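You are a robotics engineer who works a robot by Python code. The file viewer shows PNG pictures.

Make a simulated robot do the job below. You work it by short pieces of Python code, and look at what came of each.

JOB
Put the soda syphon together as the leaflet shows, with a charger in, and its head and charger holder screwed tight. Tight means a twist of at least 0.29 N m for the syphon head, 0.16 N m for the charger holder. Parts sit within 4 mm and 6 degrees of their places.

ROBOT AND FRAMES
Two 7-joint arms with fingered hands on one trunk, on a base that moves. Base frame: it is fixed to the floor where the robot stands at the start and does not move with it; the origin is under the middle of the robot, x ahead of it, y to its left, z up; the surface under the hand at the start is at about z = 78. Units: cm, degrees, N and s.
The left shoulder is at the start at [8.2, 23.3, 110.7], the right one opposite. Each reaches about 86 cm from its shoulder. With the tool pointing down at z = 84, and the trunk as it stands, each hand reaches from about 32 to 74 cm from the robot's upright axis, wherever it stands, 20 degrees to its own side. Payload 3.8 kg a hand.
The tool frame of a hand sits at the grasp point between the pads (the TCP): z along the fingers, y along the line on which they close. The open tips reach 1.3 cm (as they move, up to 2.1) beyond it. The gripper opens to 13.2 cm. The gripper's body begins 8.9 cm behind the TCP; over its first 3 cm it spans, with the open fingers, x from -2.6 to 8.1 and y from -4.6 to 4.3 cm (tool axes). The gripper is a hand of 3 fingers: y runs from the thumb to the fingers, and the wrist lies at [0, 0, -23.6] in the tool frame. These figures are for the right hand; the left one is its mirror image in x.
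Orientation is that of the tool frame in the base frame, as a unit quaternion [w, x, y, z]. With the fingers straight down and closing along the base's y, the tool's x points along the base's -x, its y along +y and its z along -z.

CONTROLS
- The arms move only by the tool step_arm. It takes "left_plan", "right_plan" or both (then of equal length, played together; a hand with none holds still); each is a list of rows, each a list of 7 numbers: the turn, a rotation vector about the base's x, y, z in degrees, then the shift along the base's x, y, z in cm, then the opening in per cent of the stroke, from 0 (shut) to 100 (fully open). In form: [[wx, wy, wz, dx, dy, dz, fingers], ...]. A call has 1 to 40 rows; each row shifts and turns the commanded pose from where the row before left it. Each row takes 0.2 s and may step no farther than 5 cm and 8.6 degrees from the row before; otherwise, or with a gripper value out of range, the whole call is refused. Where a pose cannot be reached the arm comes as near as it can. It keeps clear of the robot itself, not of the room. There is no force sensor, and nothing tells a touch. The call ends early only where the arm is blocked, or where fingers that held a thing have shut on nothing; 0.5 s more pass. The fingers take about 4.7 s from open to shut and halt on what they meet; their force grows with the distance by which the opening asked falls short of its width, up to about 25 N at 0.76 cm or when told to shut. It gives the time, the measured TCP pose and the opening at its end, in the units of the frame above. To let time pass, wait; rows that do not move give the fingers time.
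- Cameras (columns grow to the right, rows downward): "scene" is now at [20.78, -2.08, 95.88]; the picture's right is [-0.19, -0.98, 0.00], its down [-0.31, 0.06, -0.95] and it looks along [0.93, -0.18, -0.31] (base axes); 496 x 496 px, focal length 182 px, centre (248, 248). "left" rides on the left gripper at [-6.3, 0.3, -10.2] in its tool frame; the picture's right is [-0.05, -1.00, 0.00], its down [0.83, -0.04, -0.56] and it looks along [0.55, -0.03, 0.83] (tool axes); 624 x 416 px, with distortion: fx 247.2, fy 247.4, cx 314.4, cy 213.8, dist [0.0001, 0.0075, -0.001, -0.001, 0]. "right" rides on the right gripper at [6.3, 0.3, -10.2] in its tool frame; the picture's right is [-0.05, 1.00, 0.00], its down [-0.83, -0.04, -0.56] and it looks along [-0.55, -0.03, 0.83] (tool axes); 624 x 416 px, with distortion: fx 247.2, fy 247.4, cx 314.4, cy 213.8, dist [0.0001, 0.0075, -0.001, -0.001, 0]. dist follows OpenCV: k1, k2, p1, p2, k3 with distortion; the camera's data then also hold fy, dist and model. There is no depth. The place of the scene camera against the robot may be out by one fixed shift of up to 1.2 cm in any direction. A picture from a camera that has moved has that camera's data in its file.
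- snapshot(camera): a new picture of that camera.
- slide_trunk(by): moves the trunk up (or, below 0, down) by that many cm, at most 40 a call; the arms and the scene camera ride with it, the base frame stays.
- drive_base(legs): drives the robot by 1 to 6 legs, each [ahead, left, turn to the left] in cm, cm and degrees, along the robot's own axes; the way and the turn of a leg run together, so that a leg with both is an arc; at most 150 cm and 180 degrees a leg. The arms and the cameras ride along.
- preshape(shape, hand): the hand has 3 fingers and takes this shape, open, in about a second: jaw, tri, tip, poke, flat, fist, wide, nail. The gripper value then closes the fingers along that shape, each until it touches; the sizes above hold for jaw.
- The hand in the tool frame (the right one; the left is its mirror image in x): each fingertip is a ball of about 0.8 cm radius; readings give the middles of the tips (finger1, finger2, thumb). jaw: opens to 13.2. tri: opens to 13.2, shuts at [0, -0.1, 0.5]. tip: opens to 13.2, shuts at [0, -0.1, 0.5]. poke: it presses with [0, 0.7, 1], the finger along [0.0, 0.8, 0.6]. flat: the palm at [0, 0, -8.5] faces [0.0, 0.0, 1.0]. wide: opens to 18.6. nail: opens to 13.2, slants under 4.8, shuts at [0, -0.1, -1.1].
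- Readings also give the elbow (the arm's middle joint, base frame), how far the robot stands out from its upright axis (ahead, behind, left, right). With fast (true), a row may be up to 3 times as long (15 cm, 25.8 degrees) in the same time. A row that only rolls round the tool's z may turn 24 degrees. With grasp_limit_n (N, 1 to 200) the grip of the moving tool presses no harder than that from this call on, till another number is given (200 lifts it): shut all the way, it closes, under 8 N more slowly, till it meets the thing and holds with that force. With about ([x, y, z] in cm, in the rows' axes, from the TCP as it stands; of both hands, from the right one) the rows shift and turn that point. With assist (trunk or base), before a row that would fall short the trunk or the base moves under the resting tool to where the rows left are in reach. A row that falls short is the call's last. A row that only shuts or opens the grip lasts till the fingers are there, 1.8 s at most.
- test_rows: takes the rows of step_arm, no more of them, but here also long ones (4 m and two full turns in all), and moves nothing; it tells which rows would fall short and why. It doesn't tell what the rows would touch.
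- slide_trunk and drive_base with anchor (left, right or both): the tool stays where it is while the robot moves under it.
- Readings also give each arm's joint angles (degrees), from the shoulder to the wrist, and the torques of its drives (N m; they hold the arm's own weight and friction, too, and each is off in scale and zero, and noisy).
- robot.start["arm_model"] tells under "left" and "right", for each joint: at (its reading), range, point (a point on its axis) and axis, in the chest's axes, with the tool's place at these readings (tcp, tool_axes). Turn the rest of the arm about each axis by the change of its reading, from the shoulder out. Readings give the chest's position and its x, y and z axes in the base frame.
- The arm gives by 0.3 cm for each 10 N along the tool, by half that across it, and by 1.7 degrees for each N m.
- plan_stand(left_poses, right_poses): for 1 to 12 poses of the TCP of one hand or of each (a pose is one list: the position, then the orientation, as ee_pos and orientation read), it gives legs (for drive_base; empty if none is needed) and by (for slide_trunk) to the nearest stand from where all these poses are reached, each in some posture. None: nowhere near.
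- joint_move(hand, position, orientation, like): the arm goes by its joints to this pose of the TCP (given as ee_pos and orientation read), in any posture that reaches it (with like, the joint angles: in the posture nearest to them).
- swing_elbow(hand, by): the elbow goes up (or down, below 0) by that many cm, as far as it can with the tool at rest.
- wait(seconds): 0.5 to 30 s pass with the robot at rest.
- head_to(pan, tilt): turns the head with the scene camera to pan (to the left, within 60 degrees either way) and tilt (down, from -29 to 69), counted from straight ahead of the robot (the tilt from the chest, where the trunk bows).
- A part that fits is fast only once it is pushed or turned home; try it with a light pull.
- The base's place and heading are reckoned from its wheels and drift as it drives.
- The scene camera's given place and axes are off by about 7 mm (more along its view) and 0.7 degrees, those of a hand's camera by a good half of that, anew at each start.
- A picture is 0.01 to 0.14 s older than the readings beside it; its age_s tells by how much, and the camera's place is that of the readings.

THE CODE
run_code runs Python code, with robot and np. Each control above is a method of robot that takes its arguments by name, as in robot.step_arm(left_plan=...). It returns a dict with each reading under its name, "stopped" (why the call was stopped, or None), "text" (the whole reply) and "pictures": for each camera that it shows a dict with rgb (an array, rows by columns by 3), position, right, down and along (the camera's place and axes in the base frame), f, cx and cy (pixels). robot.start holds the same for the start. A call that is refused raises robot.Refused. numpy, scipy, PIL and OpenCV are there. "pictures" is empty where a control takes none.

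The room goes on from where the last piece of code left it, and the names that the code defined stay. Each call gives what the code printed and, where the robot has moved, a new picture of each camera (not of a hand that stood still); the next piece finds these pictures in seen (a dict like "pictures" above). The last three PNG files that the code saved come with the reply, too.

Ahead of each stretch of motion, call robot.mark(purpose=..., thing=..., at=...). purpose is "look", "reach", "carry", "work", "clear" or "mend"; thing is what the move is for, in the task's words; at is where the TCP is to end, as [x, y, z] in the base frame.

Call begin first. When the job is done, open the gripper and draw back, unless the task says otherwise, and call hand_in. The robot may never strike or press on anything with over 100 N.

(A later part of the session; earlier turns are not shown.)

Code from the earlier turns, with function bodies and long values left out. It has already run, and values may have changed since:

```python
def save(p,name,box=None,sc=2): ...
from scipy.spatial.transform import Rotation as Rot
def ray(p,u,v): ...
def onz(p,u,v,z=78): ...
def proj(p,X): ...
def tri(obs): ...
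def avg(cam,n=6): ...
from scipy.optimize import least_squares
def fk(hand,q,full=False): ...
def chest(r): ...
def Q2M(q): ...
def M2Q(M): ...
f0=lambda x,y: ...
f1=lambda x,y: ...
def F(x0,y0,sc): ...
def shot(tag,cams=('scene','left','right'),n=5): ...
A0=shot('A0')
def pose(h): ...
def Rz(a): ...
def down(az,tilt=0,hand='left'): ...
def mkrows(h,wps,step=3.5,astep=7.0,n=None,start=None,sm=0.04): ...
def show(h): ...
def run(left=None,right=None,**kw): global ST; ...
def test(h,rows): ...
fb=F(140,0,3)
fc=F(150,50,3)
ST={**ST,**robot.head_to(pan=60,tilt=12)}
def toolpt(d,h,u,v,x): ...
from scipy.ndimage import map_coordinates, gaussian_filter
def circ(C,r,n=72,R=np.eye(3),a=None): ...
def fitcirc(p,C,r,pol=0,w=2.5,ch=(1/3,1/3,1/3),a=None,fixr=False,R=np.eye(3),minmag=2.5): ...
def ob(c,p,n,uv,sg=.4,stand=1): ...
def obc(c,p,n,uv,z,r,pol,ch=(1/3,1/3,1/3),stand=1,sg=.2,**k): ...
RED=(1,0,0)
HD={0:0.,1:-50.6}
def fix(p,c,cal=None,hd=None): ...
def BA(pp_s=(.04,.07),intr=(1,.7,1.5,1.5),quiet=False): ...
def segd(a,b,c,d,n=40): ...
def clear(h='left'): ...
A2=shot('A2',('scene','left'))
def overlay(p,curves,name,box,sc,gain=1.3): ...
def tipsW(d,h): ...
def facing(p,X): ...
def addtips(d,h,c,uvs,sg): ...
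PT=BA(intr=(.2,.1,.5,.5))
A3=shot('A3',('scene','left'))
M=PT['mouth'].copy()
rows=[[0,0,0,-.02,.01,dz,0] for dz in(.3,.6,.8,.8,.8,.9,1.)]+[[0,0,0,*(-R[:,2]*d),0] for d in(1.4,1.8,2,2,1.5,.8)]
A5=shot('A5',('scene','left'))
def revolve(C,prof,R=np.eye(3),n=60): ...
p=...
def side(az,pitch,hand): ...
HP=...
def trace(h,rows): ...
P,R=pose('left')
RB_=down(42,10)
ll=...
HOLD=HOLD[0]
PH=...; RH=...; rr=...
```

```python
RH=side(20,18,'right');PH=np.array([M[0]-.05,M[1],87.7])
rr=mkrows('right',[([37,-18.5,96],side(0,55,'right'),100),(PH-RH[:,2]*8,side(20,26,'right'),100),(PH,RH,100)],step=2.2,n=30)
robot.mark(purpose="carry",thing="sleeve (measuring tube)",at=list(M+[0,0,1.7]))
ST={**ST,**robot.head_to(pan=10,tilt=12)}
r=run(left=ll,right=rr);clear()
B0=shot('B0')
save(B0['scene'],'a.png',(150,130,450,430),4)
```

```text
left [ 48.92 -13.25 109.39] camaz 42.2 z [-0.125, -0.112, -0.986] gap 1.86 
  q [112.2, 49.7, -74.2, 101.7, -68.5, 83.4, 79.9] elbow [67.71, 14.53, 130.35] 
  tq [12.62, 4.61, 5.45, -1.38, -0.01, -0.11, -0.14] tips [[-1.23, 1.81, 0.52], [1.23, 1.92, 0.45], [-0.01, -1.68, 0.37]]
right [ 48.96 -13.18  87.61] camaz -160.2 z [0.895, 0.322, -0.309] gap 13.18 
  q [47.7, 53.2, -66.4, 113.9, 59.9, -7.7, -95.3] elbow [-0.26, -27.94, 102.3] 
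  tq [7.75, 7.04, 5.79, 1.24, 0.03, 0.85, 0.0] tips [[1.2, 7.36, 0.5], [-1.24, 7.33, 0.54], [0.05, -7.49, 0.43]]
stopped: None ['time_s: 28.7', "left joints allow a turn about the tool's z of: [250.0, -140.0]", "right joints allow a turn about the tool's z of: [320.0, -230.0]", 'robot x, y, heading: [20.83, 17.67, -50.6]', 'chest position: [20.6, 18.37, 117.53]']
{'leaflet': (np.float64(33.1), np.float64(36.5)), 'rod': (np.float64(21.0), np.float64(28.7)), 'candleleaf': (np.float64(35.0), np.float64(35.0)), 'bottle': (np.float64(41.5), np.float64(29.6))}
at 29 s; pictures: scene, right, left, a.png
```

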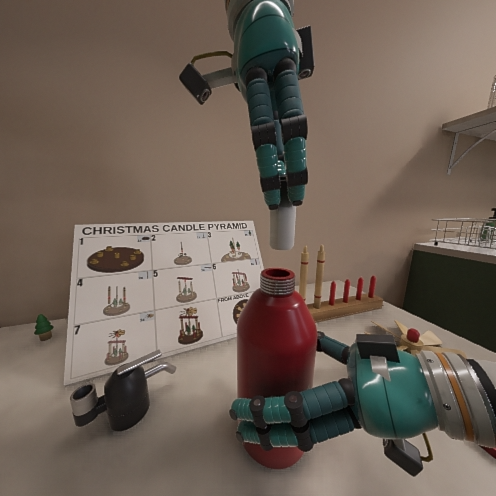

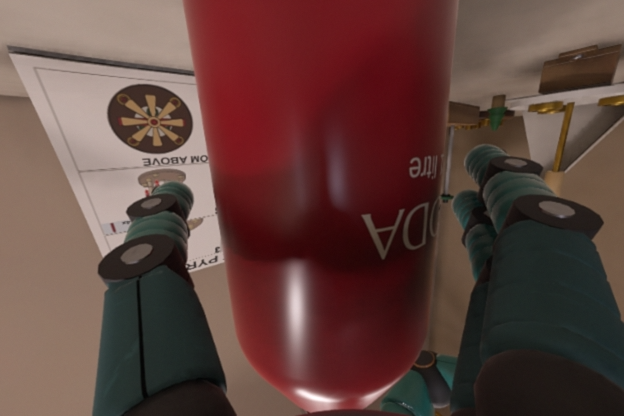

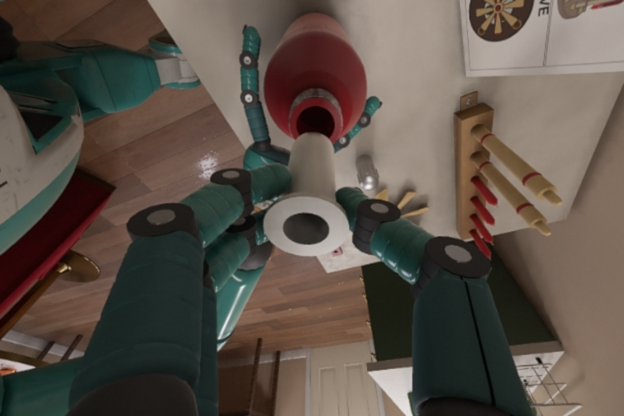

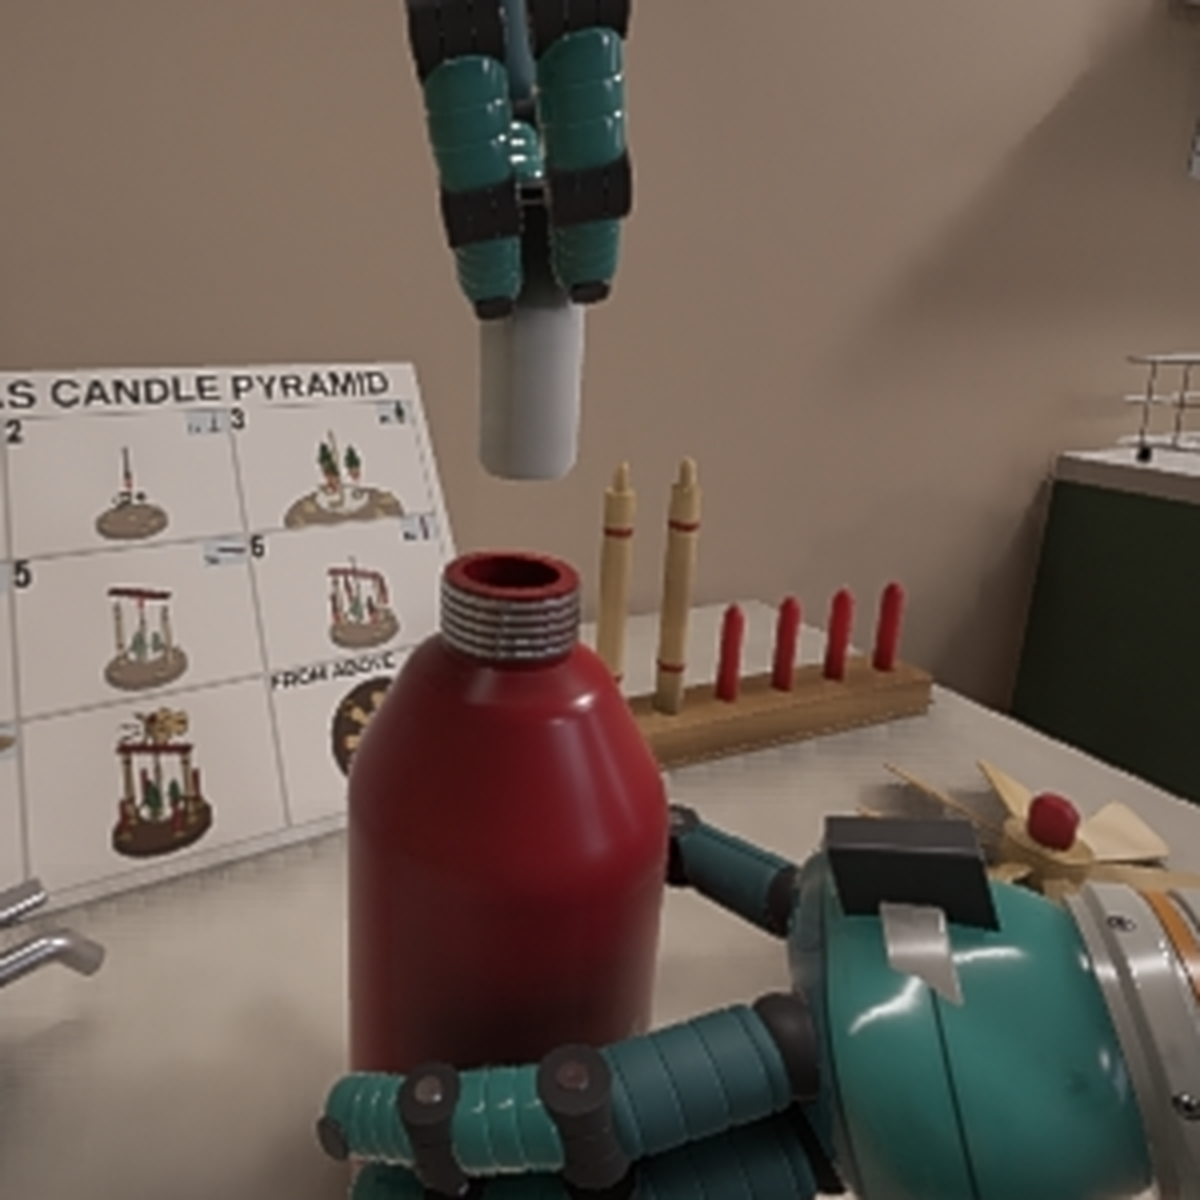

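```python
def obc2(c,p,n,r,pol,ch=(1/3,1/3,1/3),sg=.2,X=None,**k):
    q=fix(p,c);C,rr,e,m=fitcirc(q,PT[n] if X is None else X,r,pol,ch=ch,**k);print(n,c,C,'r %.3f e %.2f n %d'%(rr,e,m));ob(c,p,n,proj(q,C),sg,max(HD))
obc2('scene',B0['scene'],'mouth',1.4,1,RED)
obc2('left',B0['left'],'mouth',1.4,1,RED,a=np.arange(-70,155,4),w=3.5)
obc2('left',A3['left'],'sleeve',1.0,1)
def edges(p,a,b,w=5,ch=(1/3,1/3,1/3),pol=0,n=15):
    """subpixel edge points near image segment a-b"""
    g=gaussian_filter(p['rgb'].astype(float)@np.array(ch),.5);a=np.array(a,float);b=np.array(b,float);t=(b-a)/np.linalg.norm(b-a);nn=np.array([t[1],-t[0]]);ss=np.arange(-w,w+.01,.1);E=[]
    for s_ in np.linspace(0,1,n):
        q=a+(b-a)*s_;f=lambda o:map_coordinates(g,[q[1]+(ss+o)*nn[1],q[0]+(ss+o)*nn[0]],order=1)
        d=f(.5)-f(-.5);d=d*pol if pol else abs(d);k=d.argmax();m=np.clip(d-.6*d[k],0,None)*(abs(ss-ss[k])<1.3);E.append(q+nn*(m*ss).sum()/max(m.sum(),1e-9))
    return np.array(E)
def sil(p,C,ax,r,z0,z1):
    C=np.array(C,float);ax=np.array(ax,float);v=p['position']-C;v-=ax*(v@ax);D=np.linalg.norm(v);v/=D;w=np.cross(ax,v);c=r/D;s_=np.sqrt(1-c*c)
    return [[C+r*(c*v+sg*s_*w)+ax*z for z in(z0,z1)] for sg in(1,-1)]
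def linedist(p,E,C,ax):
    o=[]
    for u,v in E:
        n=np.cross(ray(p,u,v),ax);o.append(abs(n@(C-p['position']))/np.linalg.norm(n))
    return np.array(o)
Z=np.array([0,0,1.])
PT=BA(intr=(.2,.1,.5,.5));M=PT['mouth'].copy()
p=fix(B0['right'],'right');E=np.vstack([edges(p,*proj(p,s_),w=8,ch=(1,-1,0)) for s_ in sil(p,[*M[:2],0],Z,4.9,82,90)])
o=least_squares(lambda x:linedist(p,E,np.array([x[0],x[1],0]),Z)-4.9,M[:2],loss='cauchy',f_scale=.03);P,R=pose('right');print(o.x,R.T@(np.r_[o.x,P[2]]-P))
save(B0['left'],'a.png',(240,70,390,270),7)
```

```text
mouth scene [ 49.07 -13.06 100.45] r 1.390 e 0.12 n 68
mouth left [ 48.98 -13.06 100.45] r 1.440 e 0.05 n 57
sleeve left [88.15 39.09 85.96] r 1.026 e 0.04 n 72
left [-0.07 -0.09 -0.2   0.09  0.28  0.28  0.06 -0.01 -0.37 -0.09] +- [0.05 0.05 0.08 0.12 0.11 0.09 0.18 0.1  0.47 0.44]
right [-0.67  0.4   0.07  0.29  0.23 -0.07  0.1  -0.01  0.27  0.04] +- [0.06 0.05 0.08 0.12 0.13 0.1  0.19 0.09 0.45 0.45]
scene [ 0.08  0.17 -0.59  0.05 -0.27 -0.15  0.07 -0.01  0.25  0.14] +- [0.18 0.33 0.14 0.14 0.13 0.08 0.19 0.09 0.41 0.43]
shift [-0.4   0.02 -0.18] +- [0.16 0.17 0.34]
base [ 0.37 -0.82  1.25 -0.    0.   -0.  ] cost 30.568356073351968 74 20
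candleBL [75.59 10.05 78.29] [0.14 0.08 0.14]
candleBR [ 62.94 -30.28  78.34] [0.11 0.16 0.21]
candleTL [ 89.88   5.52 104.57] [0.08 0.1  0.08]
hole [ 28.59 -33.08  78.92] [0.12 0.15 0.23]
leaffoot [78.22 38.85 78.18] [0.07 0.07 0.1 ]
mouth [ 48.99 -13.12 100.44] [0.04 0.04 0.06]
rackA [80.02 26.11 82.09] [0.07 0.08 0.09]
rackB [84.69 24.3  82.15] [0.07 0.09 0.09]
rackC [86.98 42.73 82.08] [0.05 0.06 0.11]
risertop [ 85.78  33.46 100.66] [0.08 0.09 0.08]
rod [ 56.84  18.75 104.  ] [0.11 0.09 0.07]
sleeve [88.14 39.11 85.99] [0.05 0.08 0.11]
socket [63.91  6.44 84.88] [0.07 0.06 0.08]
  out 62 right tipA0right2 1 [3.08 0.83]
[ 49.08 -13.31] [-0.02 -0.16  0.06]
at 29 s; pictures: a.png
```

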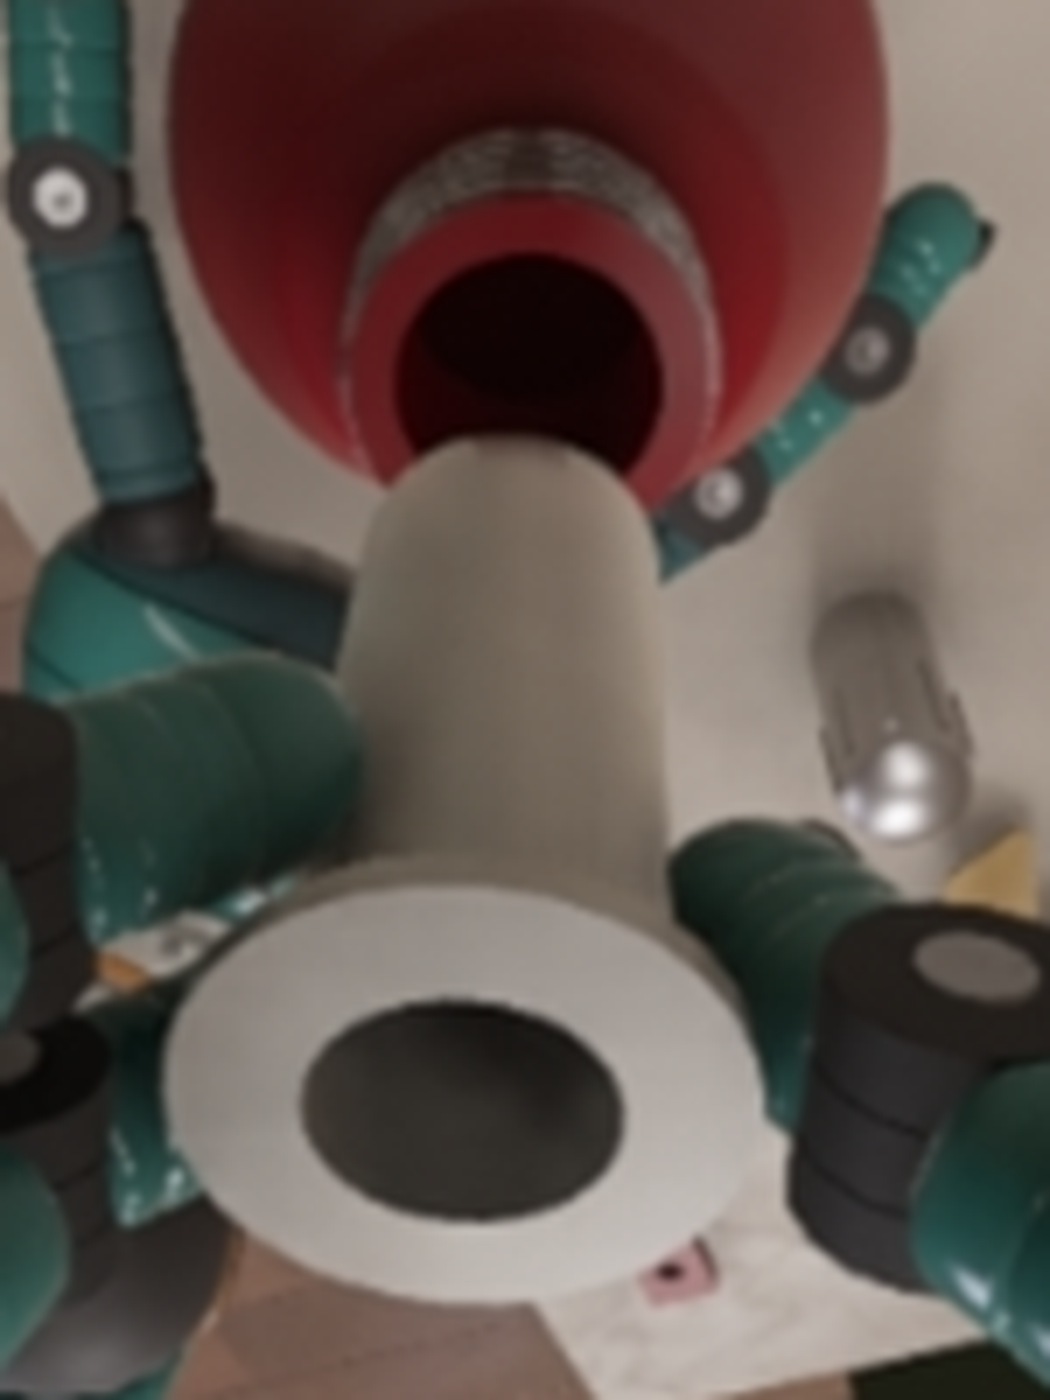

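```python
robot.mark(purpose="reach",thing="bottle",at=list(PH))
r=run(right=[[0,0,0,0,0,0,0]],grasp_limit_n=22)
B1=shot('B1')
ps,pl=fix(B1['scene'],'scene'),fix(B1['left'],'left')
print(fitcirc(ps,M,1.4,1,ch=RED),fitcirc(pl,M,1.4,1,ch=RED,a=np.arange(-70,155,4),w=4))
def fitcyl(views,C,ax,r,fixr=False,w=5,it=2):
    """views: (p,z0,z1,ch[,sides]) ; returns point at C's height, axis, radius"""
    C=np.array(C,float);ax=np.array(ax,float)
    for k in range(it):
        Es=[np.vstack([edges(v[0],*proj(v[0],s_),w=w if k==0 else 2,ch=v[3]) for s_ in sil(v[0],C,ax,r,v[1],v[2])]) for v in views]
        def un(x):
            a=ax+[x[2],x[3],0];return C+[x[0],x[1],0],a/np.linalg.norm(a),r if fixr else r+x[4]
        def fun(x):
            c,a,rr=un(x);return np.r_[np.concatenate([linedist(v[0],E,c,a)-rr-x[5+i] for i,(v,E) in enumerate(zip(views,Es))]),x[5:]*.3]
        o=least_squares(fun,np.zeros(5+len(views)),loss='soft_l1',f_scale=.02);C,ax,r=un(o.x)
    print('cyl',C,'tilt deg',np.degrees(ax[:2]),'r %.3f'%r,o.x[5:],'res %.3f %.3f'%(np.median(abs(o.fun)),abs(o.fun).max()));return C,ax,r
GY=(1/3,1/3,1/3)
cb=fitcyl([(ps,-12,-8,(1,-1,0)),(fix(B1['right'],'right'),-18,-9,(1,-1,0))],M,Z,4.9,w=8)
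P,R=pose('left')
C,ax,rs=fitcyl([(ps,.8,3,(-1,0,1)),(pl,.8,2.5,(1,0,0))],[48.85,-13.5,104.2],Z,1.33,w=5)
overlay(ps,[np.vstack([np.linspace(*s_,12) for s_ in sil(ps,C,ax,rs,0,4)]),circ(M,1.4),circ(C,rs)],'a.png',(230,170,340,310),9)
overlay(pl,[np.vstack([np.linspace(*s_,12) for s_ in sil(pl,C,ax,rs,0,4)]),circ(M,1.4),np.array([C+ax*t for t in np.arange(0,7,.5)])],'b.png',(240,70,390,270),7)
```

```text
right [ 48.97 -13.16  87.62] camaz -160.2 z [0.895, 0.322, -0.309] gap 8.88 
  q [47.9, 53.3, -66.5, 113.9, 60.1, -7.6, -95.3] elbow [-0.24, -27.85, 102.16] 
  tq [8.22, 8.56, 5.34, 0.58, 0.06, 1.02, -0.02] tips [[1.21, 5.26, 0.5], [-1.29, 5.3, 0.46], [0.02, -5.3, 0.4]]
stopped: None ['time_s: 31.4', "right joints allow a turn about the tool's z of: [320.0, -230.0]", 'robot x, y, heading: [20.83, 17.66, -50.6]', 'chest position: [20.61, 18.36, 117.53]']
(array([ 48.98, -13.07, 100.44]), np.float64(1.3946954310871171), np.float64(0.09841993292088067), np.int64(68)) (array([ 48.99, -13.08, 100.44]), np.float64(1.441680677731884), np.float64(0.05729812298711937), np.int64(57))
cyl [ 49.1  -13.3  100.44] tilt deg [-0.13 -0.05] r 4.926 [-0.01  0.01] res 0.013 0.073
cyl [ 48.52 -13.17 104.2 ] tilt deg [ 2.93 -1.34] r 1.370 [ 0.02 -0.02] res 0.008 0.148
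at 31 s; pictures: scene, right, a.png, b.png
```

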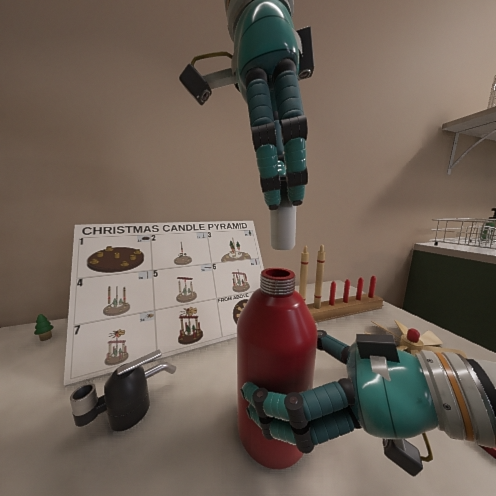

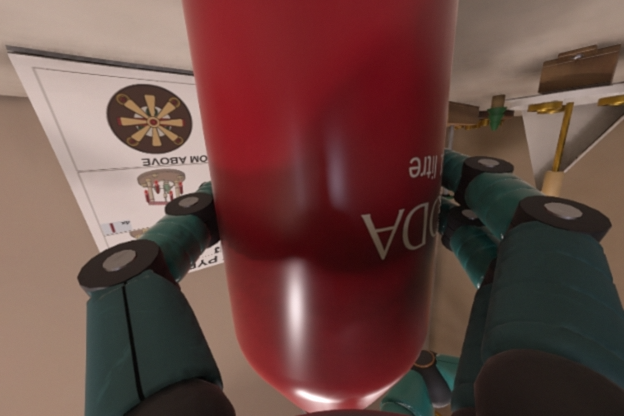

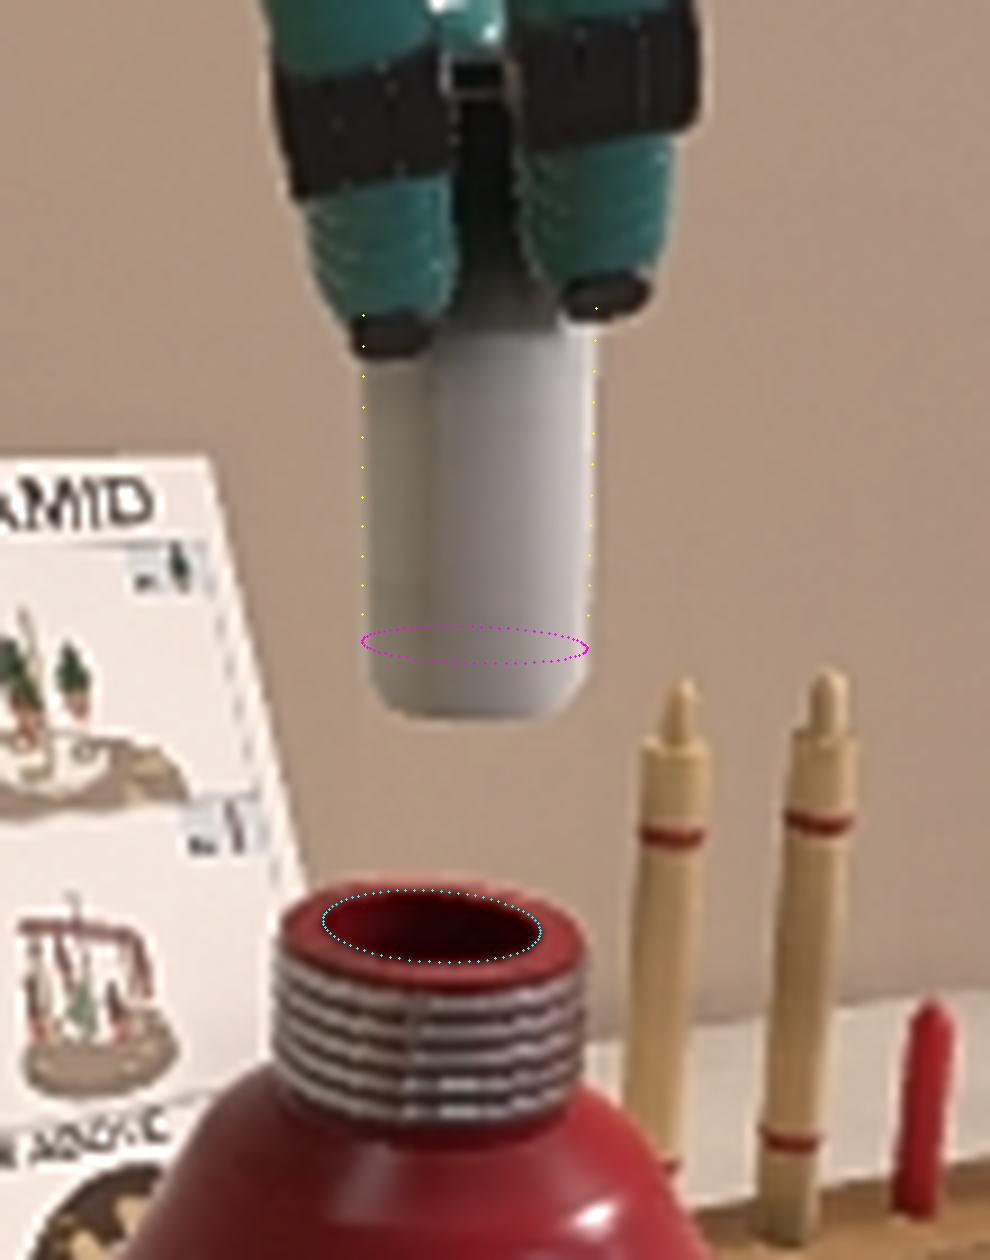

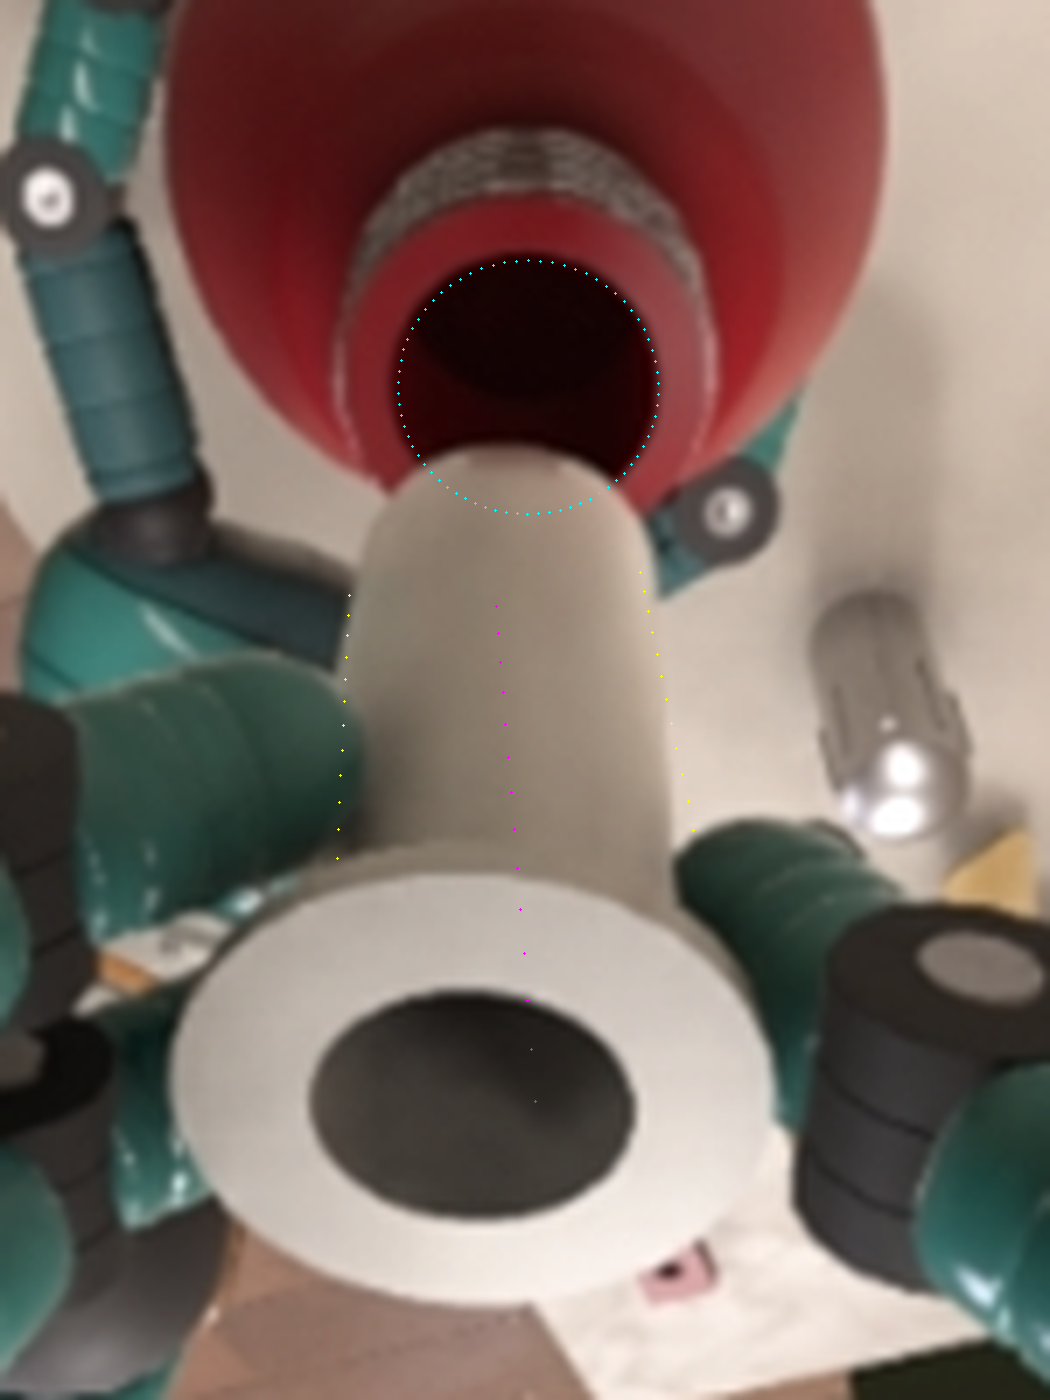

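```python
def sleevepose(d,C,ax):
    ps,pl=fix(d['scene'],'scene'),fix(d['left'],'left')
    P=np.array(d['st']['left_ee_pos']);top=onz(pl,240+473/7-.5,70+1111/7-.5,P[2]+1.5)
    Ra=Rot.align_vectors([ax],[Z])[0].as_matrix()
    c=fitcirc(pl,top,1.03,1,w=4,R=Ra);print(c);tu=proj(pl,c[0])
    Es=np.vstack([edges(ps,*proj(ps,s_),w=3,ch=(-1,0,1)) for s_ in sil(ps,C,ax,1.36,0.2,3)])
    El=np.vstack([edges(pl,*proj(pl,s_),w=3,ch=(1,1,0),n=6) for s_ in sil(pl,C,ax,1.36,0,.3)])
    def fun(x):
        b=np.r_[x[:2],C[2]];t=np.r_[x[2:4],c[0][2]];a=(t-b)/np.linalg.norm(t-b)
        return np.r_[linedist(ps,Es,b,a)-x[4],linedist(pl,El,b,a)-x[5],(proj(pl,t)-tu)*[.2,.03]]
    o=least_squares(fun,[*C[:2],*c[0][:2],1.36,1.36],loss='soft_l1',f_scale=.03);x=o.x
    b=np.r_[x[:2],C[2]];t=np.r_[x[2:4],c[0][2]];a=(t-b)/np.linalg.norm(t-b);print(b,t,np.degrees(a[:2]),x[4:],abs(o.fun).max());return b,a
b,a=sleevepose(B1,C,np.array([0.01,.02,1.]))
def align(h,pt,ax,target,tax=Z,yaw=0):
    P,R=pose(h);D=Rz(yaw)@Rot.align_vectors([tax],[ax])[0].as_matrix();return target+D@(P-pt),D@R
M=np.array([48.985,-13.075,100.44])
print(align('left',b,a,M+[0,0,1.3]))
```

```text
(array([ 48.61, -12.98, 110.86]), np.float64(1.0544014957841248), np.float64(0.10278800893495116), np.int64(72))
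[ 48.57 -13.23 104.2 ] [ 48.59 -13.   110.86] [0.16 1.94] [1.38 1.4 ] 0.2371590347292991
(array([ 49.34, -13.3 , 106.9 ]), array([[-0.73, -0.67, -0.12],
       [-0.67,  0.74, -0.08],
       [ 0.14,  0.02, -0.99]]))
at 31 s; pictures: none, as the robot has not moved
```

```python
robot.mark(purpose="carry",thing="sleeve (measuring tube)",at=list(M+[0,0,1.7]))
Pn,Rn=align('left',b,a,M+[0,0,1.3])
r=run(left=mkrows('left',[(Pn,Rn,0)],n=4))
B2=shot('B2',('scene','left'))
b,a=sleevepose(B2,M+[0,0,1.3],Z)
ps,pl=fix(B2['scene'],'scene'),fix(B2['left'],'left')
overlay(ps,[np.vstack([np.linspace(*s_,12) for s_ in sil(ps,M,Z,1.38,1,5)]),circ(M,1.42)],'a.png',(230,190,340,310),9)
overlay(pl,[np.vstack([np.linspace(*s_,12) for s_ in sil(pl,M,Z,1.38,1,5)]),circ(M,1.44),circ(M,1.98),circ(M+[0,0,8],1.05)],'b.png',(240,70,390,270),7)
```

```text
left [ 49.47 -13.27 106.79] camaz 42.0 z [-0.13, -0.08, -0.988] gap 1.91 
  q [110.0, 48.7, -75.6, 101.0, -69.7, 82.8, 78.6] elbow [68.2, 13.99, 129.05] 
  tq [12.68, 5.22, 6.03, -1.28, 0.03, -0.11, -0.16] tips [[-1.23, 1.81, 0.52], [1.15, 1.81, 0.58], [0.07, -1.89, 0.38]]
stopped: None ['time_s: 32.5', "left joints allow a turn about the tool's z of: [250.0, -140.0]", 'robot x, y, heading: [20.83, 17.67, -50.6]', 'chest position: [20.62, 18.37, 117.53]']
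(array([ 49.27, -13.07, 108.29]), np.float64(1.0475185118116126), np.float64(0.06567380571636301), np.int64(72))
[ 49.01 -13.06 101.74] [ 49.19 -13.14 108.29] [ 1.51 -0.71] [1.37 1.52] 0.2597392010931463
at 33 s; pictures: scene, left, a.png, b.png
```

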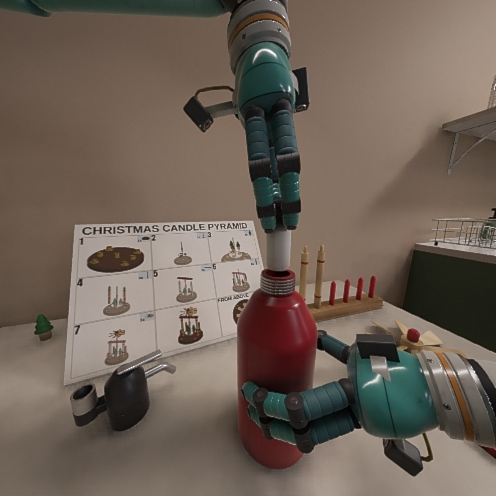

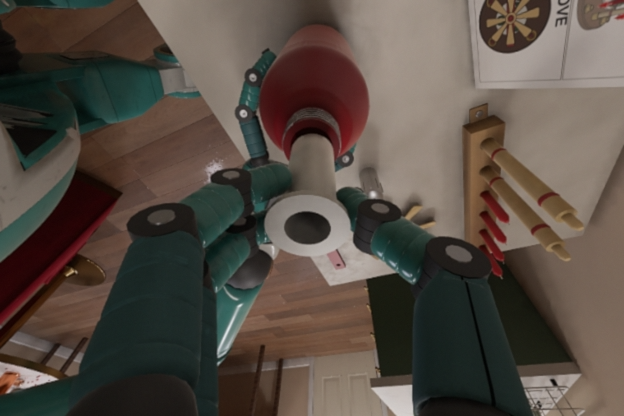

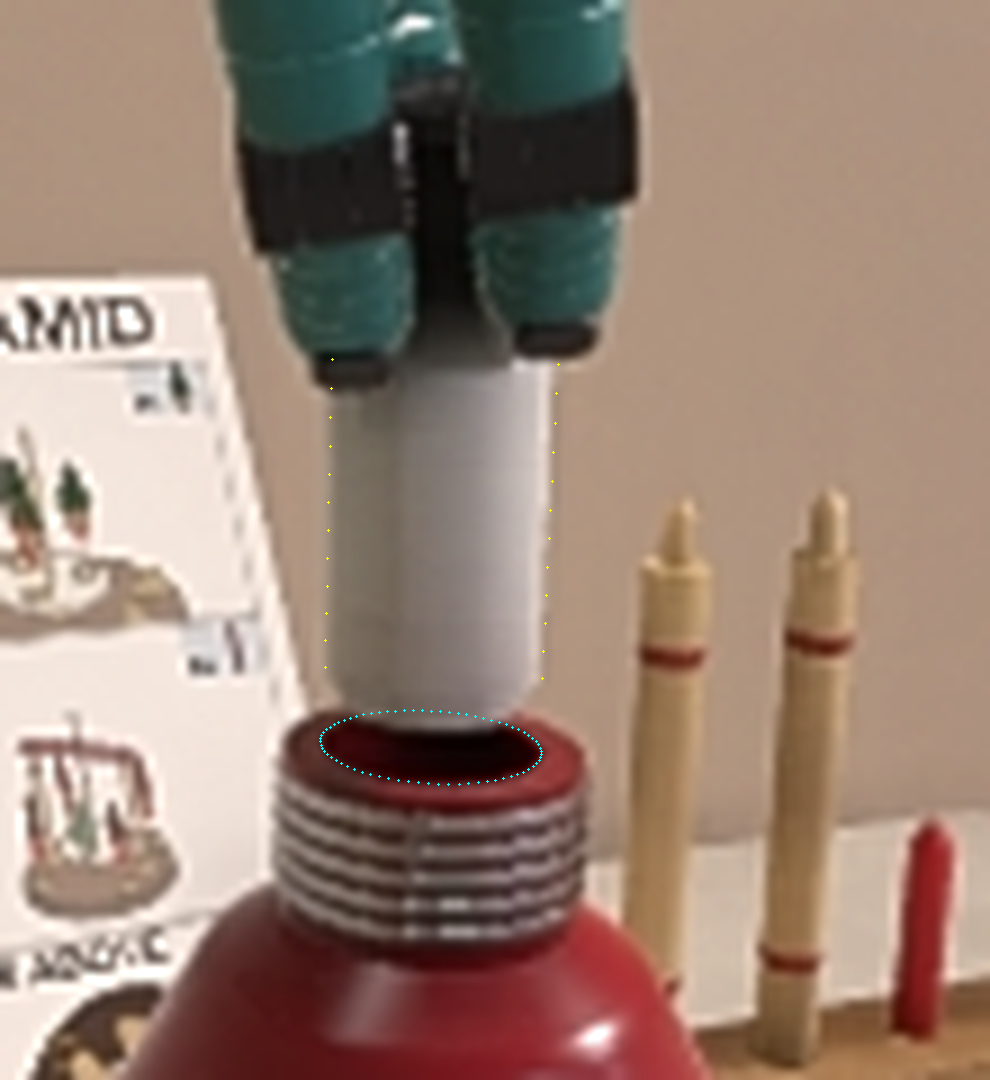

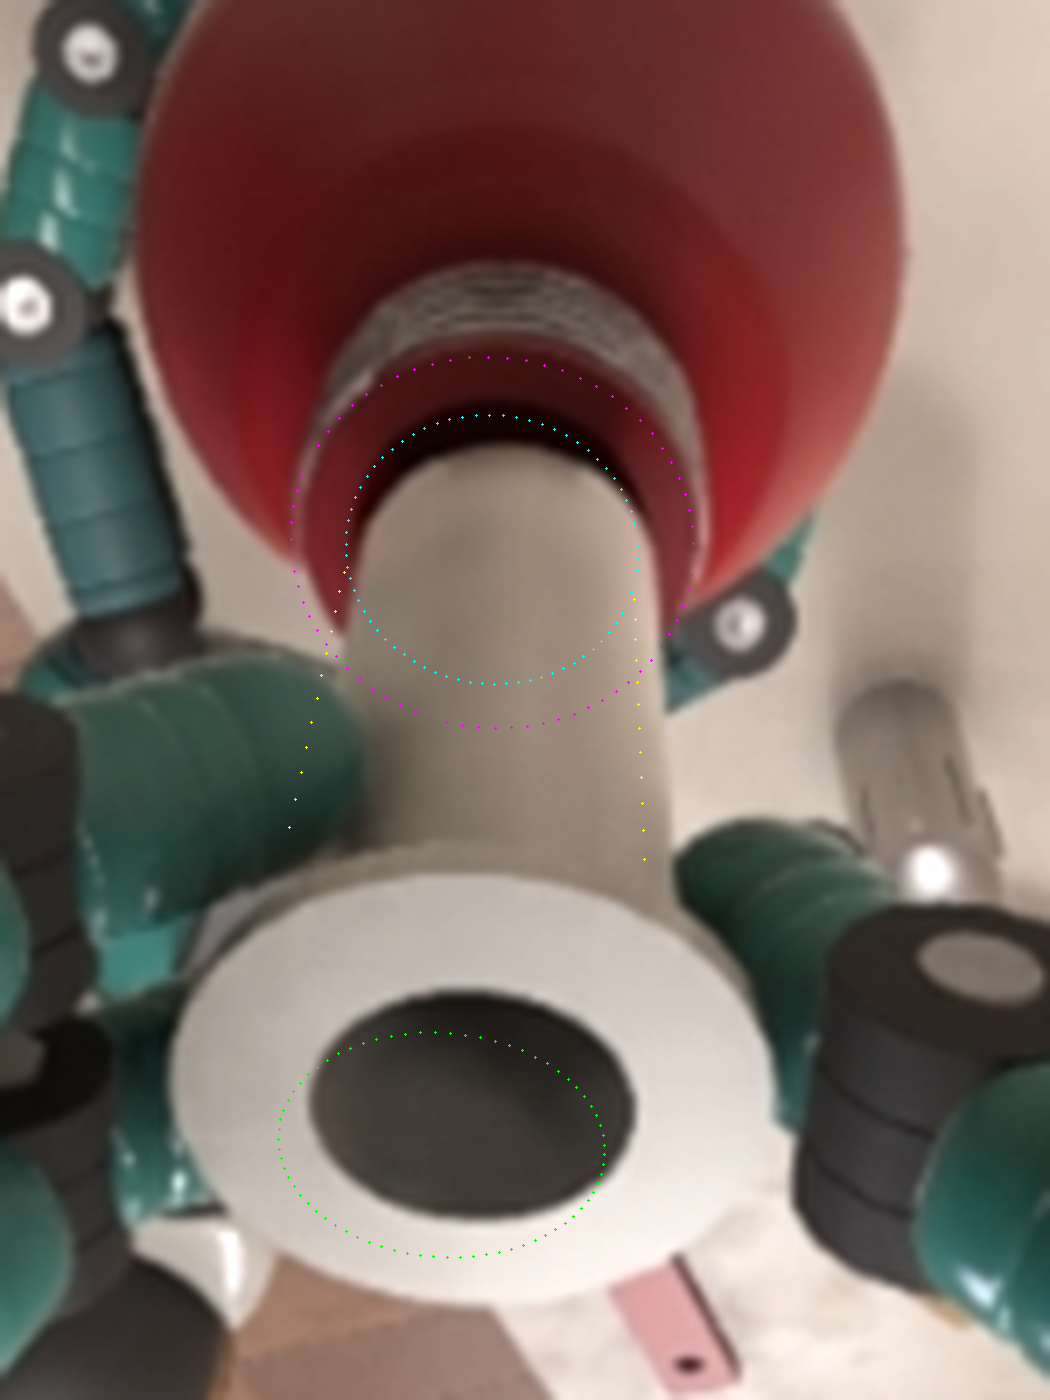

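```python
rows=[[0,0,0,-.08,.09,-.3,0]]+[[0,0,0,0,0,-d,0] for d in(.4,.5,.6,.7,.7,.6,.45,.3)]
r=run(left=rows)
B3=shot('B3',('scene','left'))
ps=fix(B3['scene'],'scene')
overlay(ps,[circ(M,1.98)],'a.png',(220,200,350,320),9)
```

```text
left [ 49.33 -13.09 102.4 ] camaz 42.0 z [-0.13, -0.08, -0.988] gap 1.91 
  q [106.1, 47.9, -77.9, 103.4, -74.1, 78.8, 79.9] elbow [68.41, 13.76, 126.8] 
  tq [12.79, 4.54, 6.0, -0.39, -0.04, -0.14, -0.1] tips [[-1.23, 1.81, 0.52], [1.15, 1.81, 0.58], [0.07, -1.89, 0.38]]
stopped: None ['time_s: 34.6', "left joints allow a turn about the tool's z of: [250.0, -140.0]", 'robot x, y, heading: [20.83, 17.67, -50.6]', 'chest position: [20.61, 18.37, 117.53]']
at 35 s; pictures: scene, left, a.png
```

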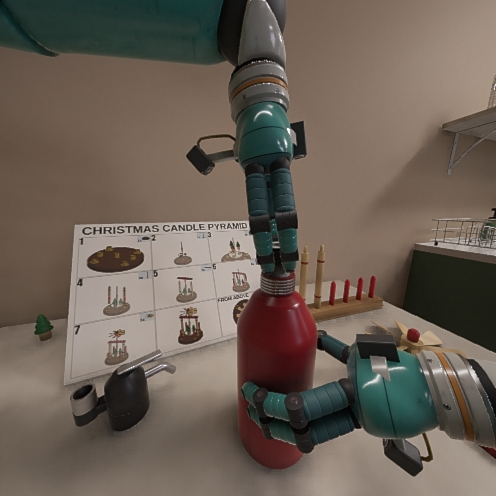

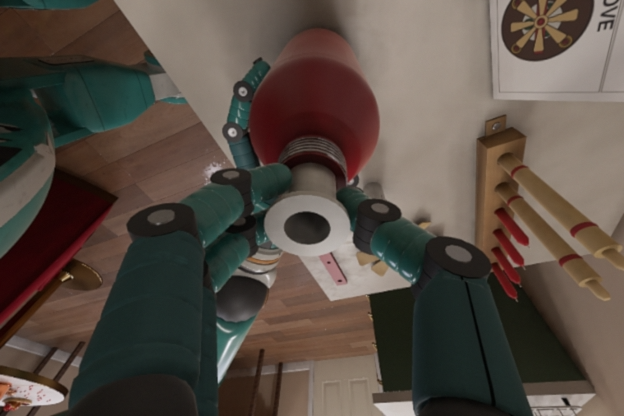

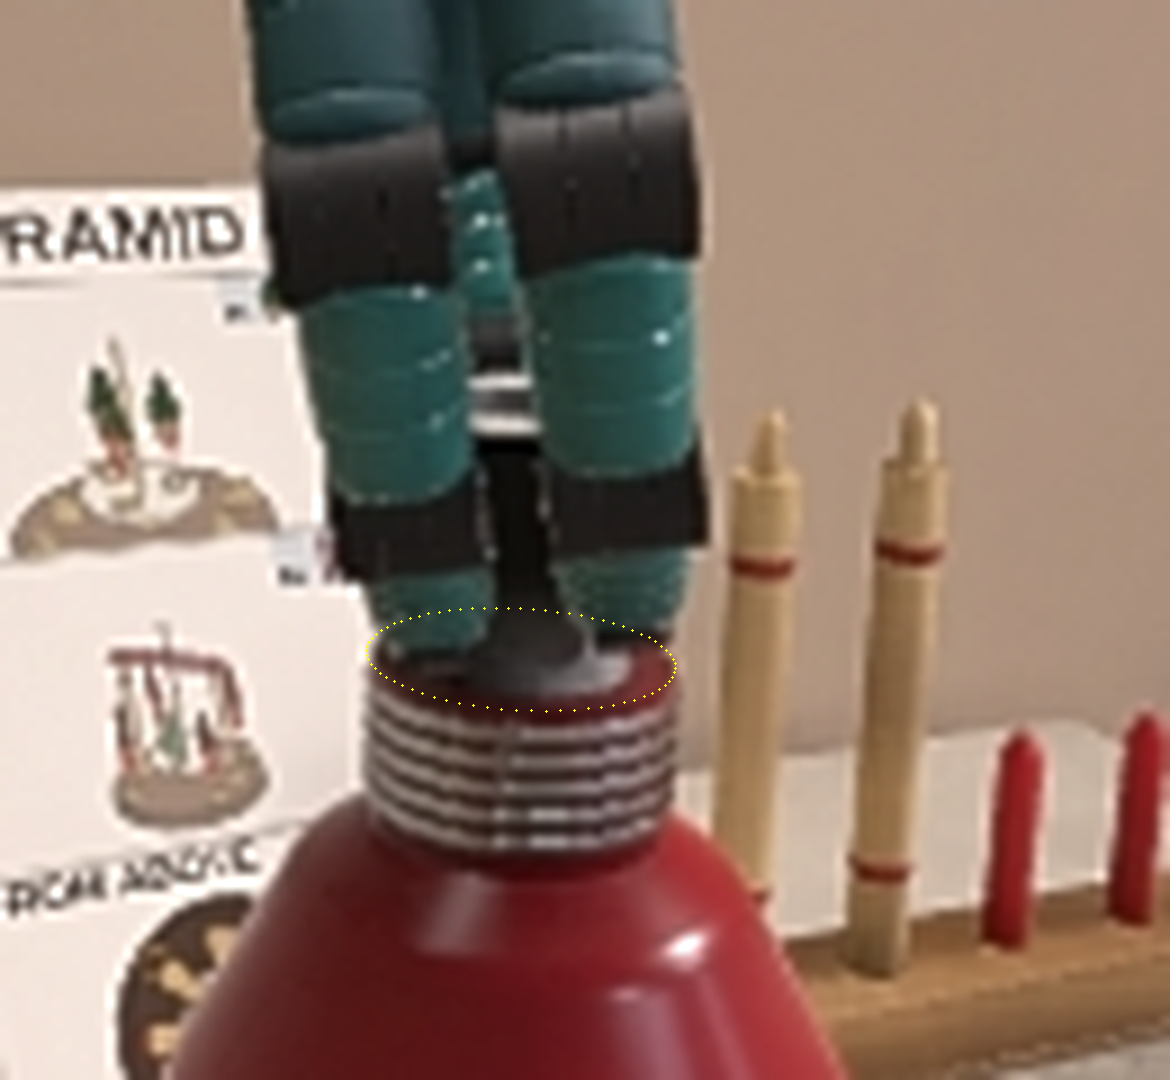

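```python
robot.mark(purpose="clear",thing="sleeve (measuring tube)",at=[49.3,-13.1,102.1])
r=run(left=[[0,0,0,0,0,-.3,12],[0,0,0,0,0,0,20],[0,0,0,0,0,0,32]])
B4=shot('B4',('scene','left'))
ps=fix(B4['scene'],'scene')
overlay(ps,[circ(M,1.98)],'a.png',(220,200,350,320),9)
```

```text
left [ 49.33 -13.25 101.99] camaz 42.0 z [-0.13, -0.08, -0.988] gap 4.35 
  q [105.8, 47.8, -78.1, 103.6, -74.5, 78.5, 80.0] elbow [68.62, 13.81, 126.47] 
  tq [13.54, 4.93, 6.19, -1.09, 0.03, -0.01, -0.12] tips [[-1.23, 2.95, 0.48], [1.16, 2.91, 0.42], [0.04, -3.07, 0.45]]
stopped: None ['time_s: 36.0', "left joints allow a turn about the tool's z of: [250.0, -140.0]", 'robot x, y, heading: [20.83, 17.67, -50.6]', 'chest position: [20.61, 18.37, 117.53]']
at 36 s; pictures: scene, left, a.png
```

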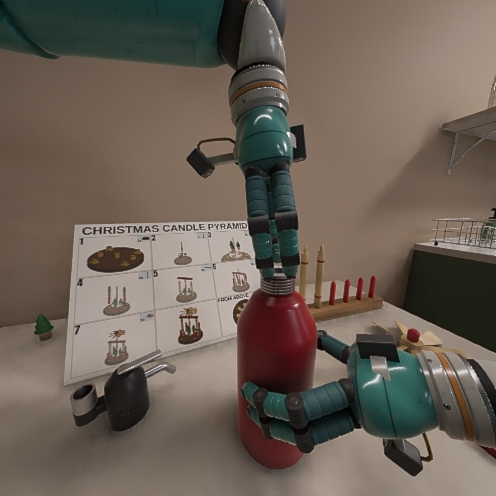

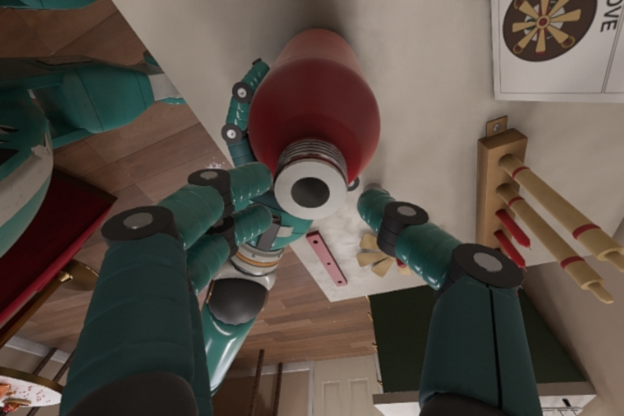

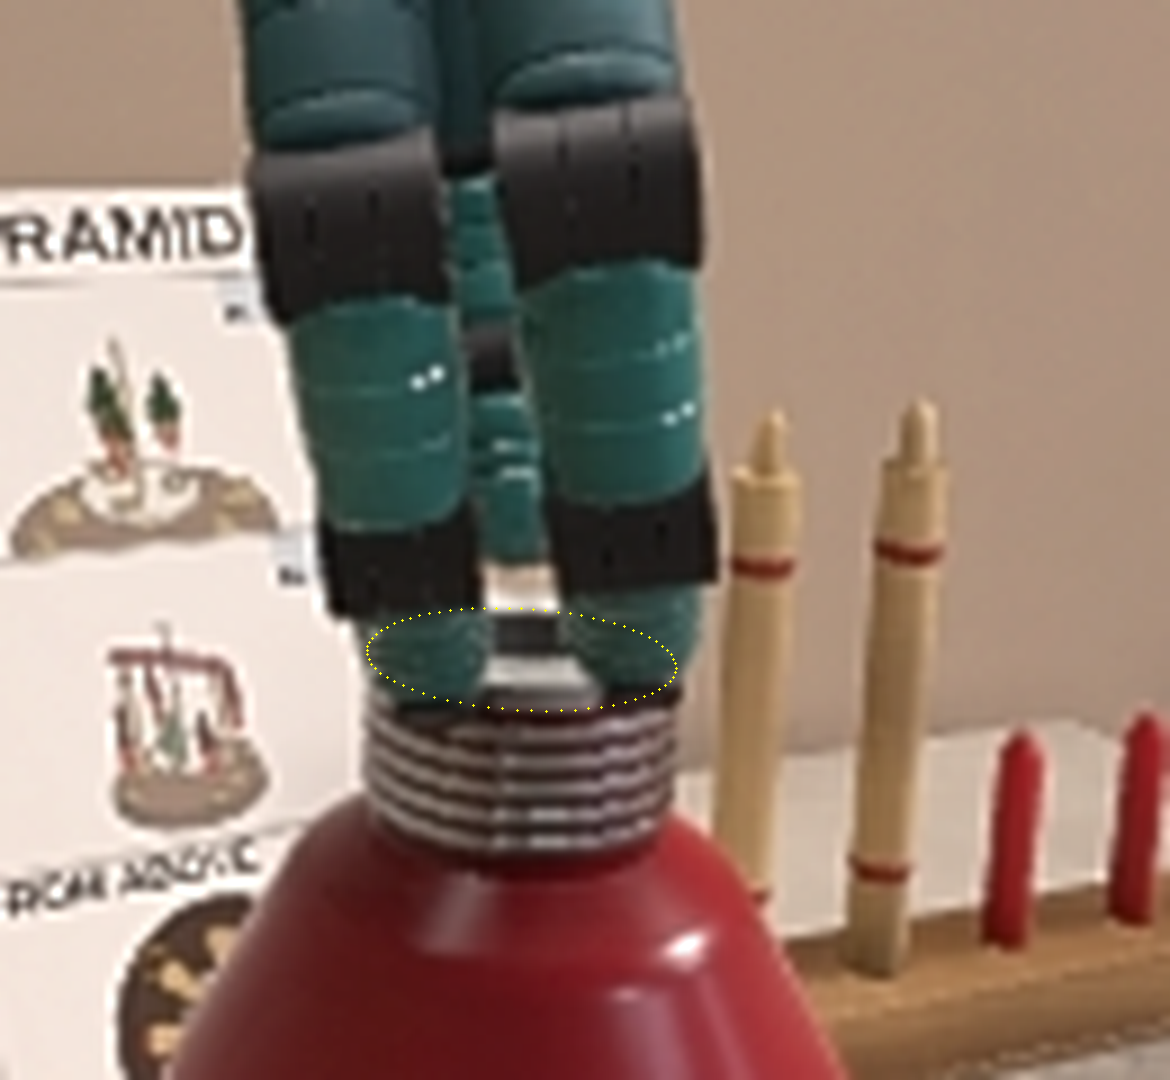

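```python
RT=PT['risertop'].copy()
prof=[(.6,0),(.6,-1.2),(1.88,-1.2),(1.88,-1.6),(.95,-2.1),(.45,-3),(.45,-10),(.45,-18.5)]
p=fix(A5['left'],'left');overlay(p,[revolve(RT,prof[:4],n=40)],'a.png',(270,260,350,330),14,2)
p=fix(A2['left'],'left');overlay(p,[revolve(RT,prof[:5],n=40)],'b.png',(260,350,350,416),12,2)
p=fix(A0['scene'],'scene');overlay(p,[revolve(RT,prof,n=24)],'c.png',(50,240,125,340),12,1.6)
```

```text
at 36 s; pictures: a.png, b.png, c.png
```

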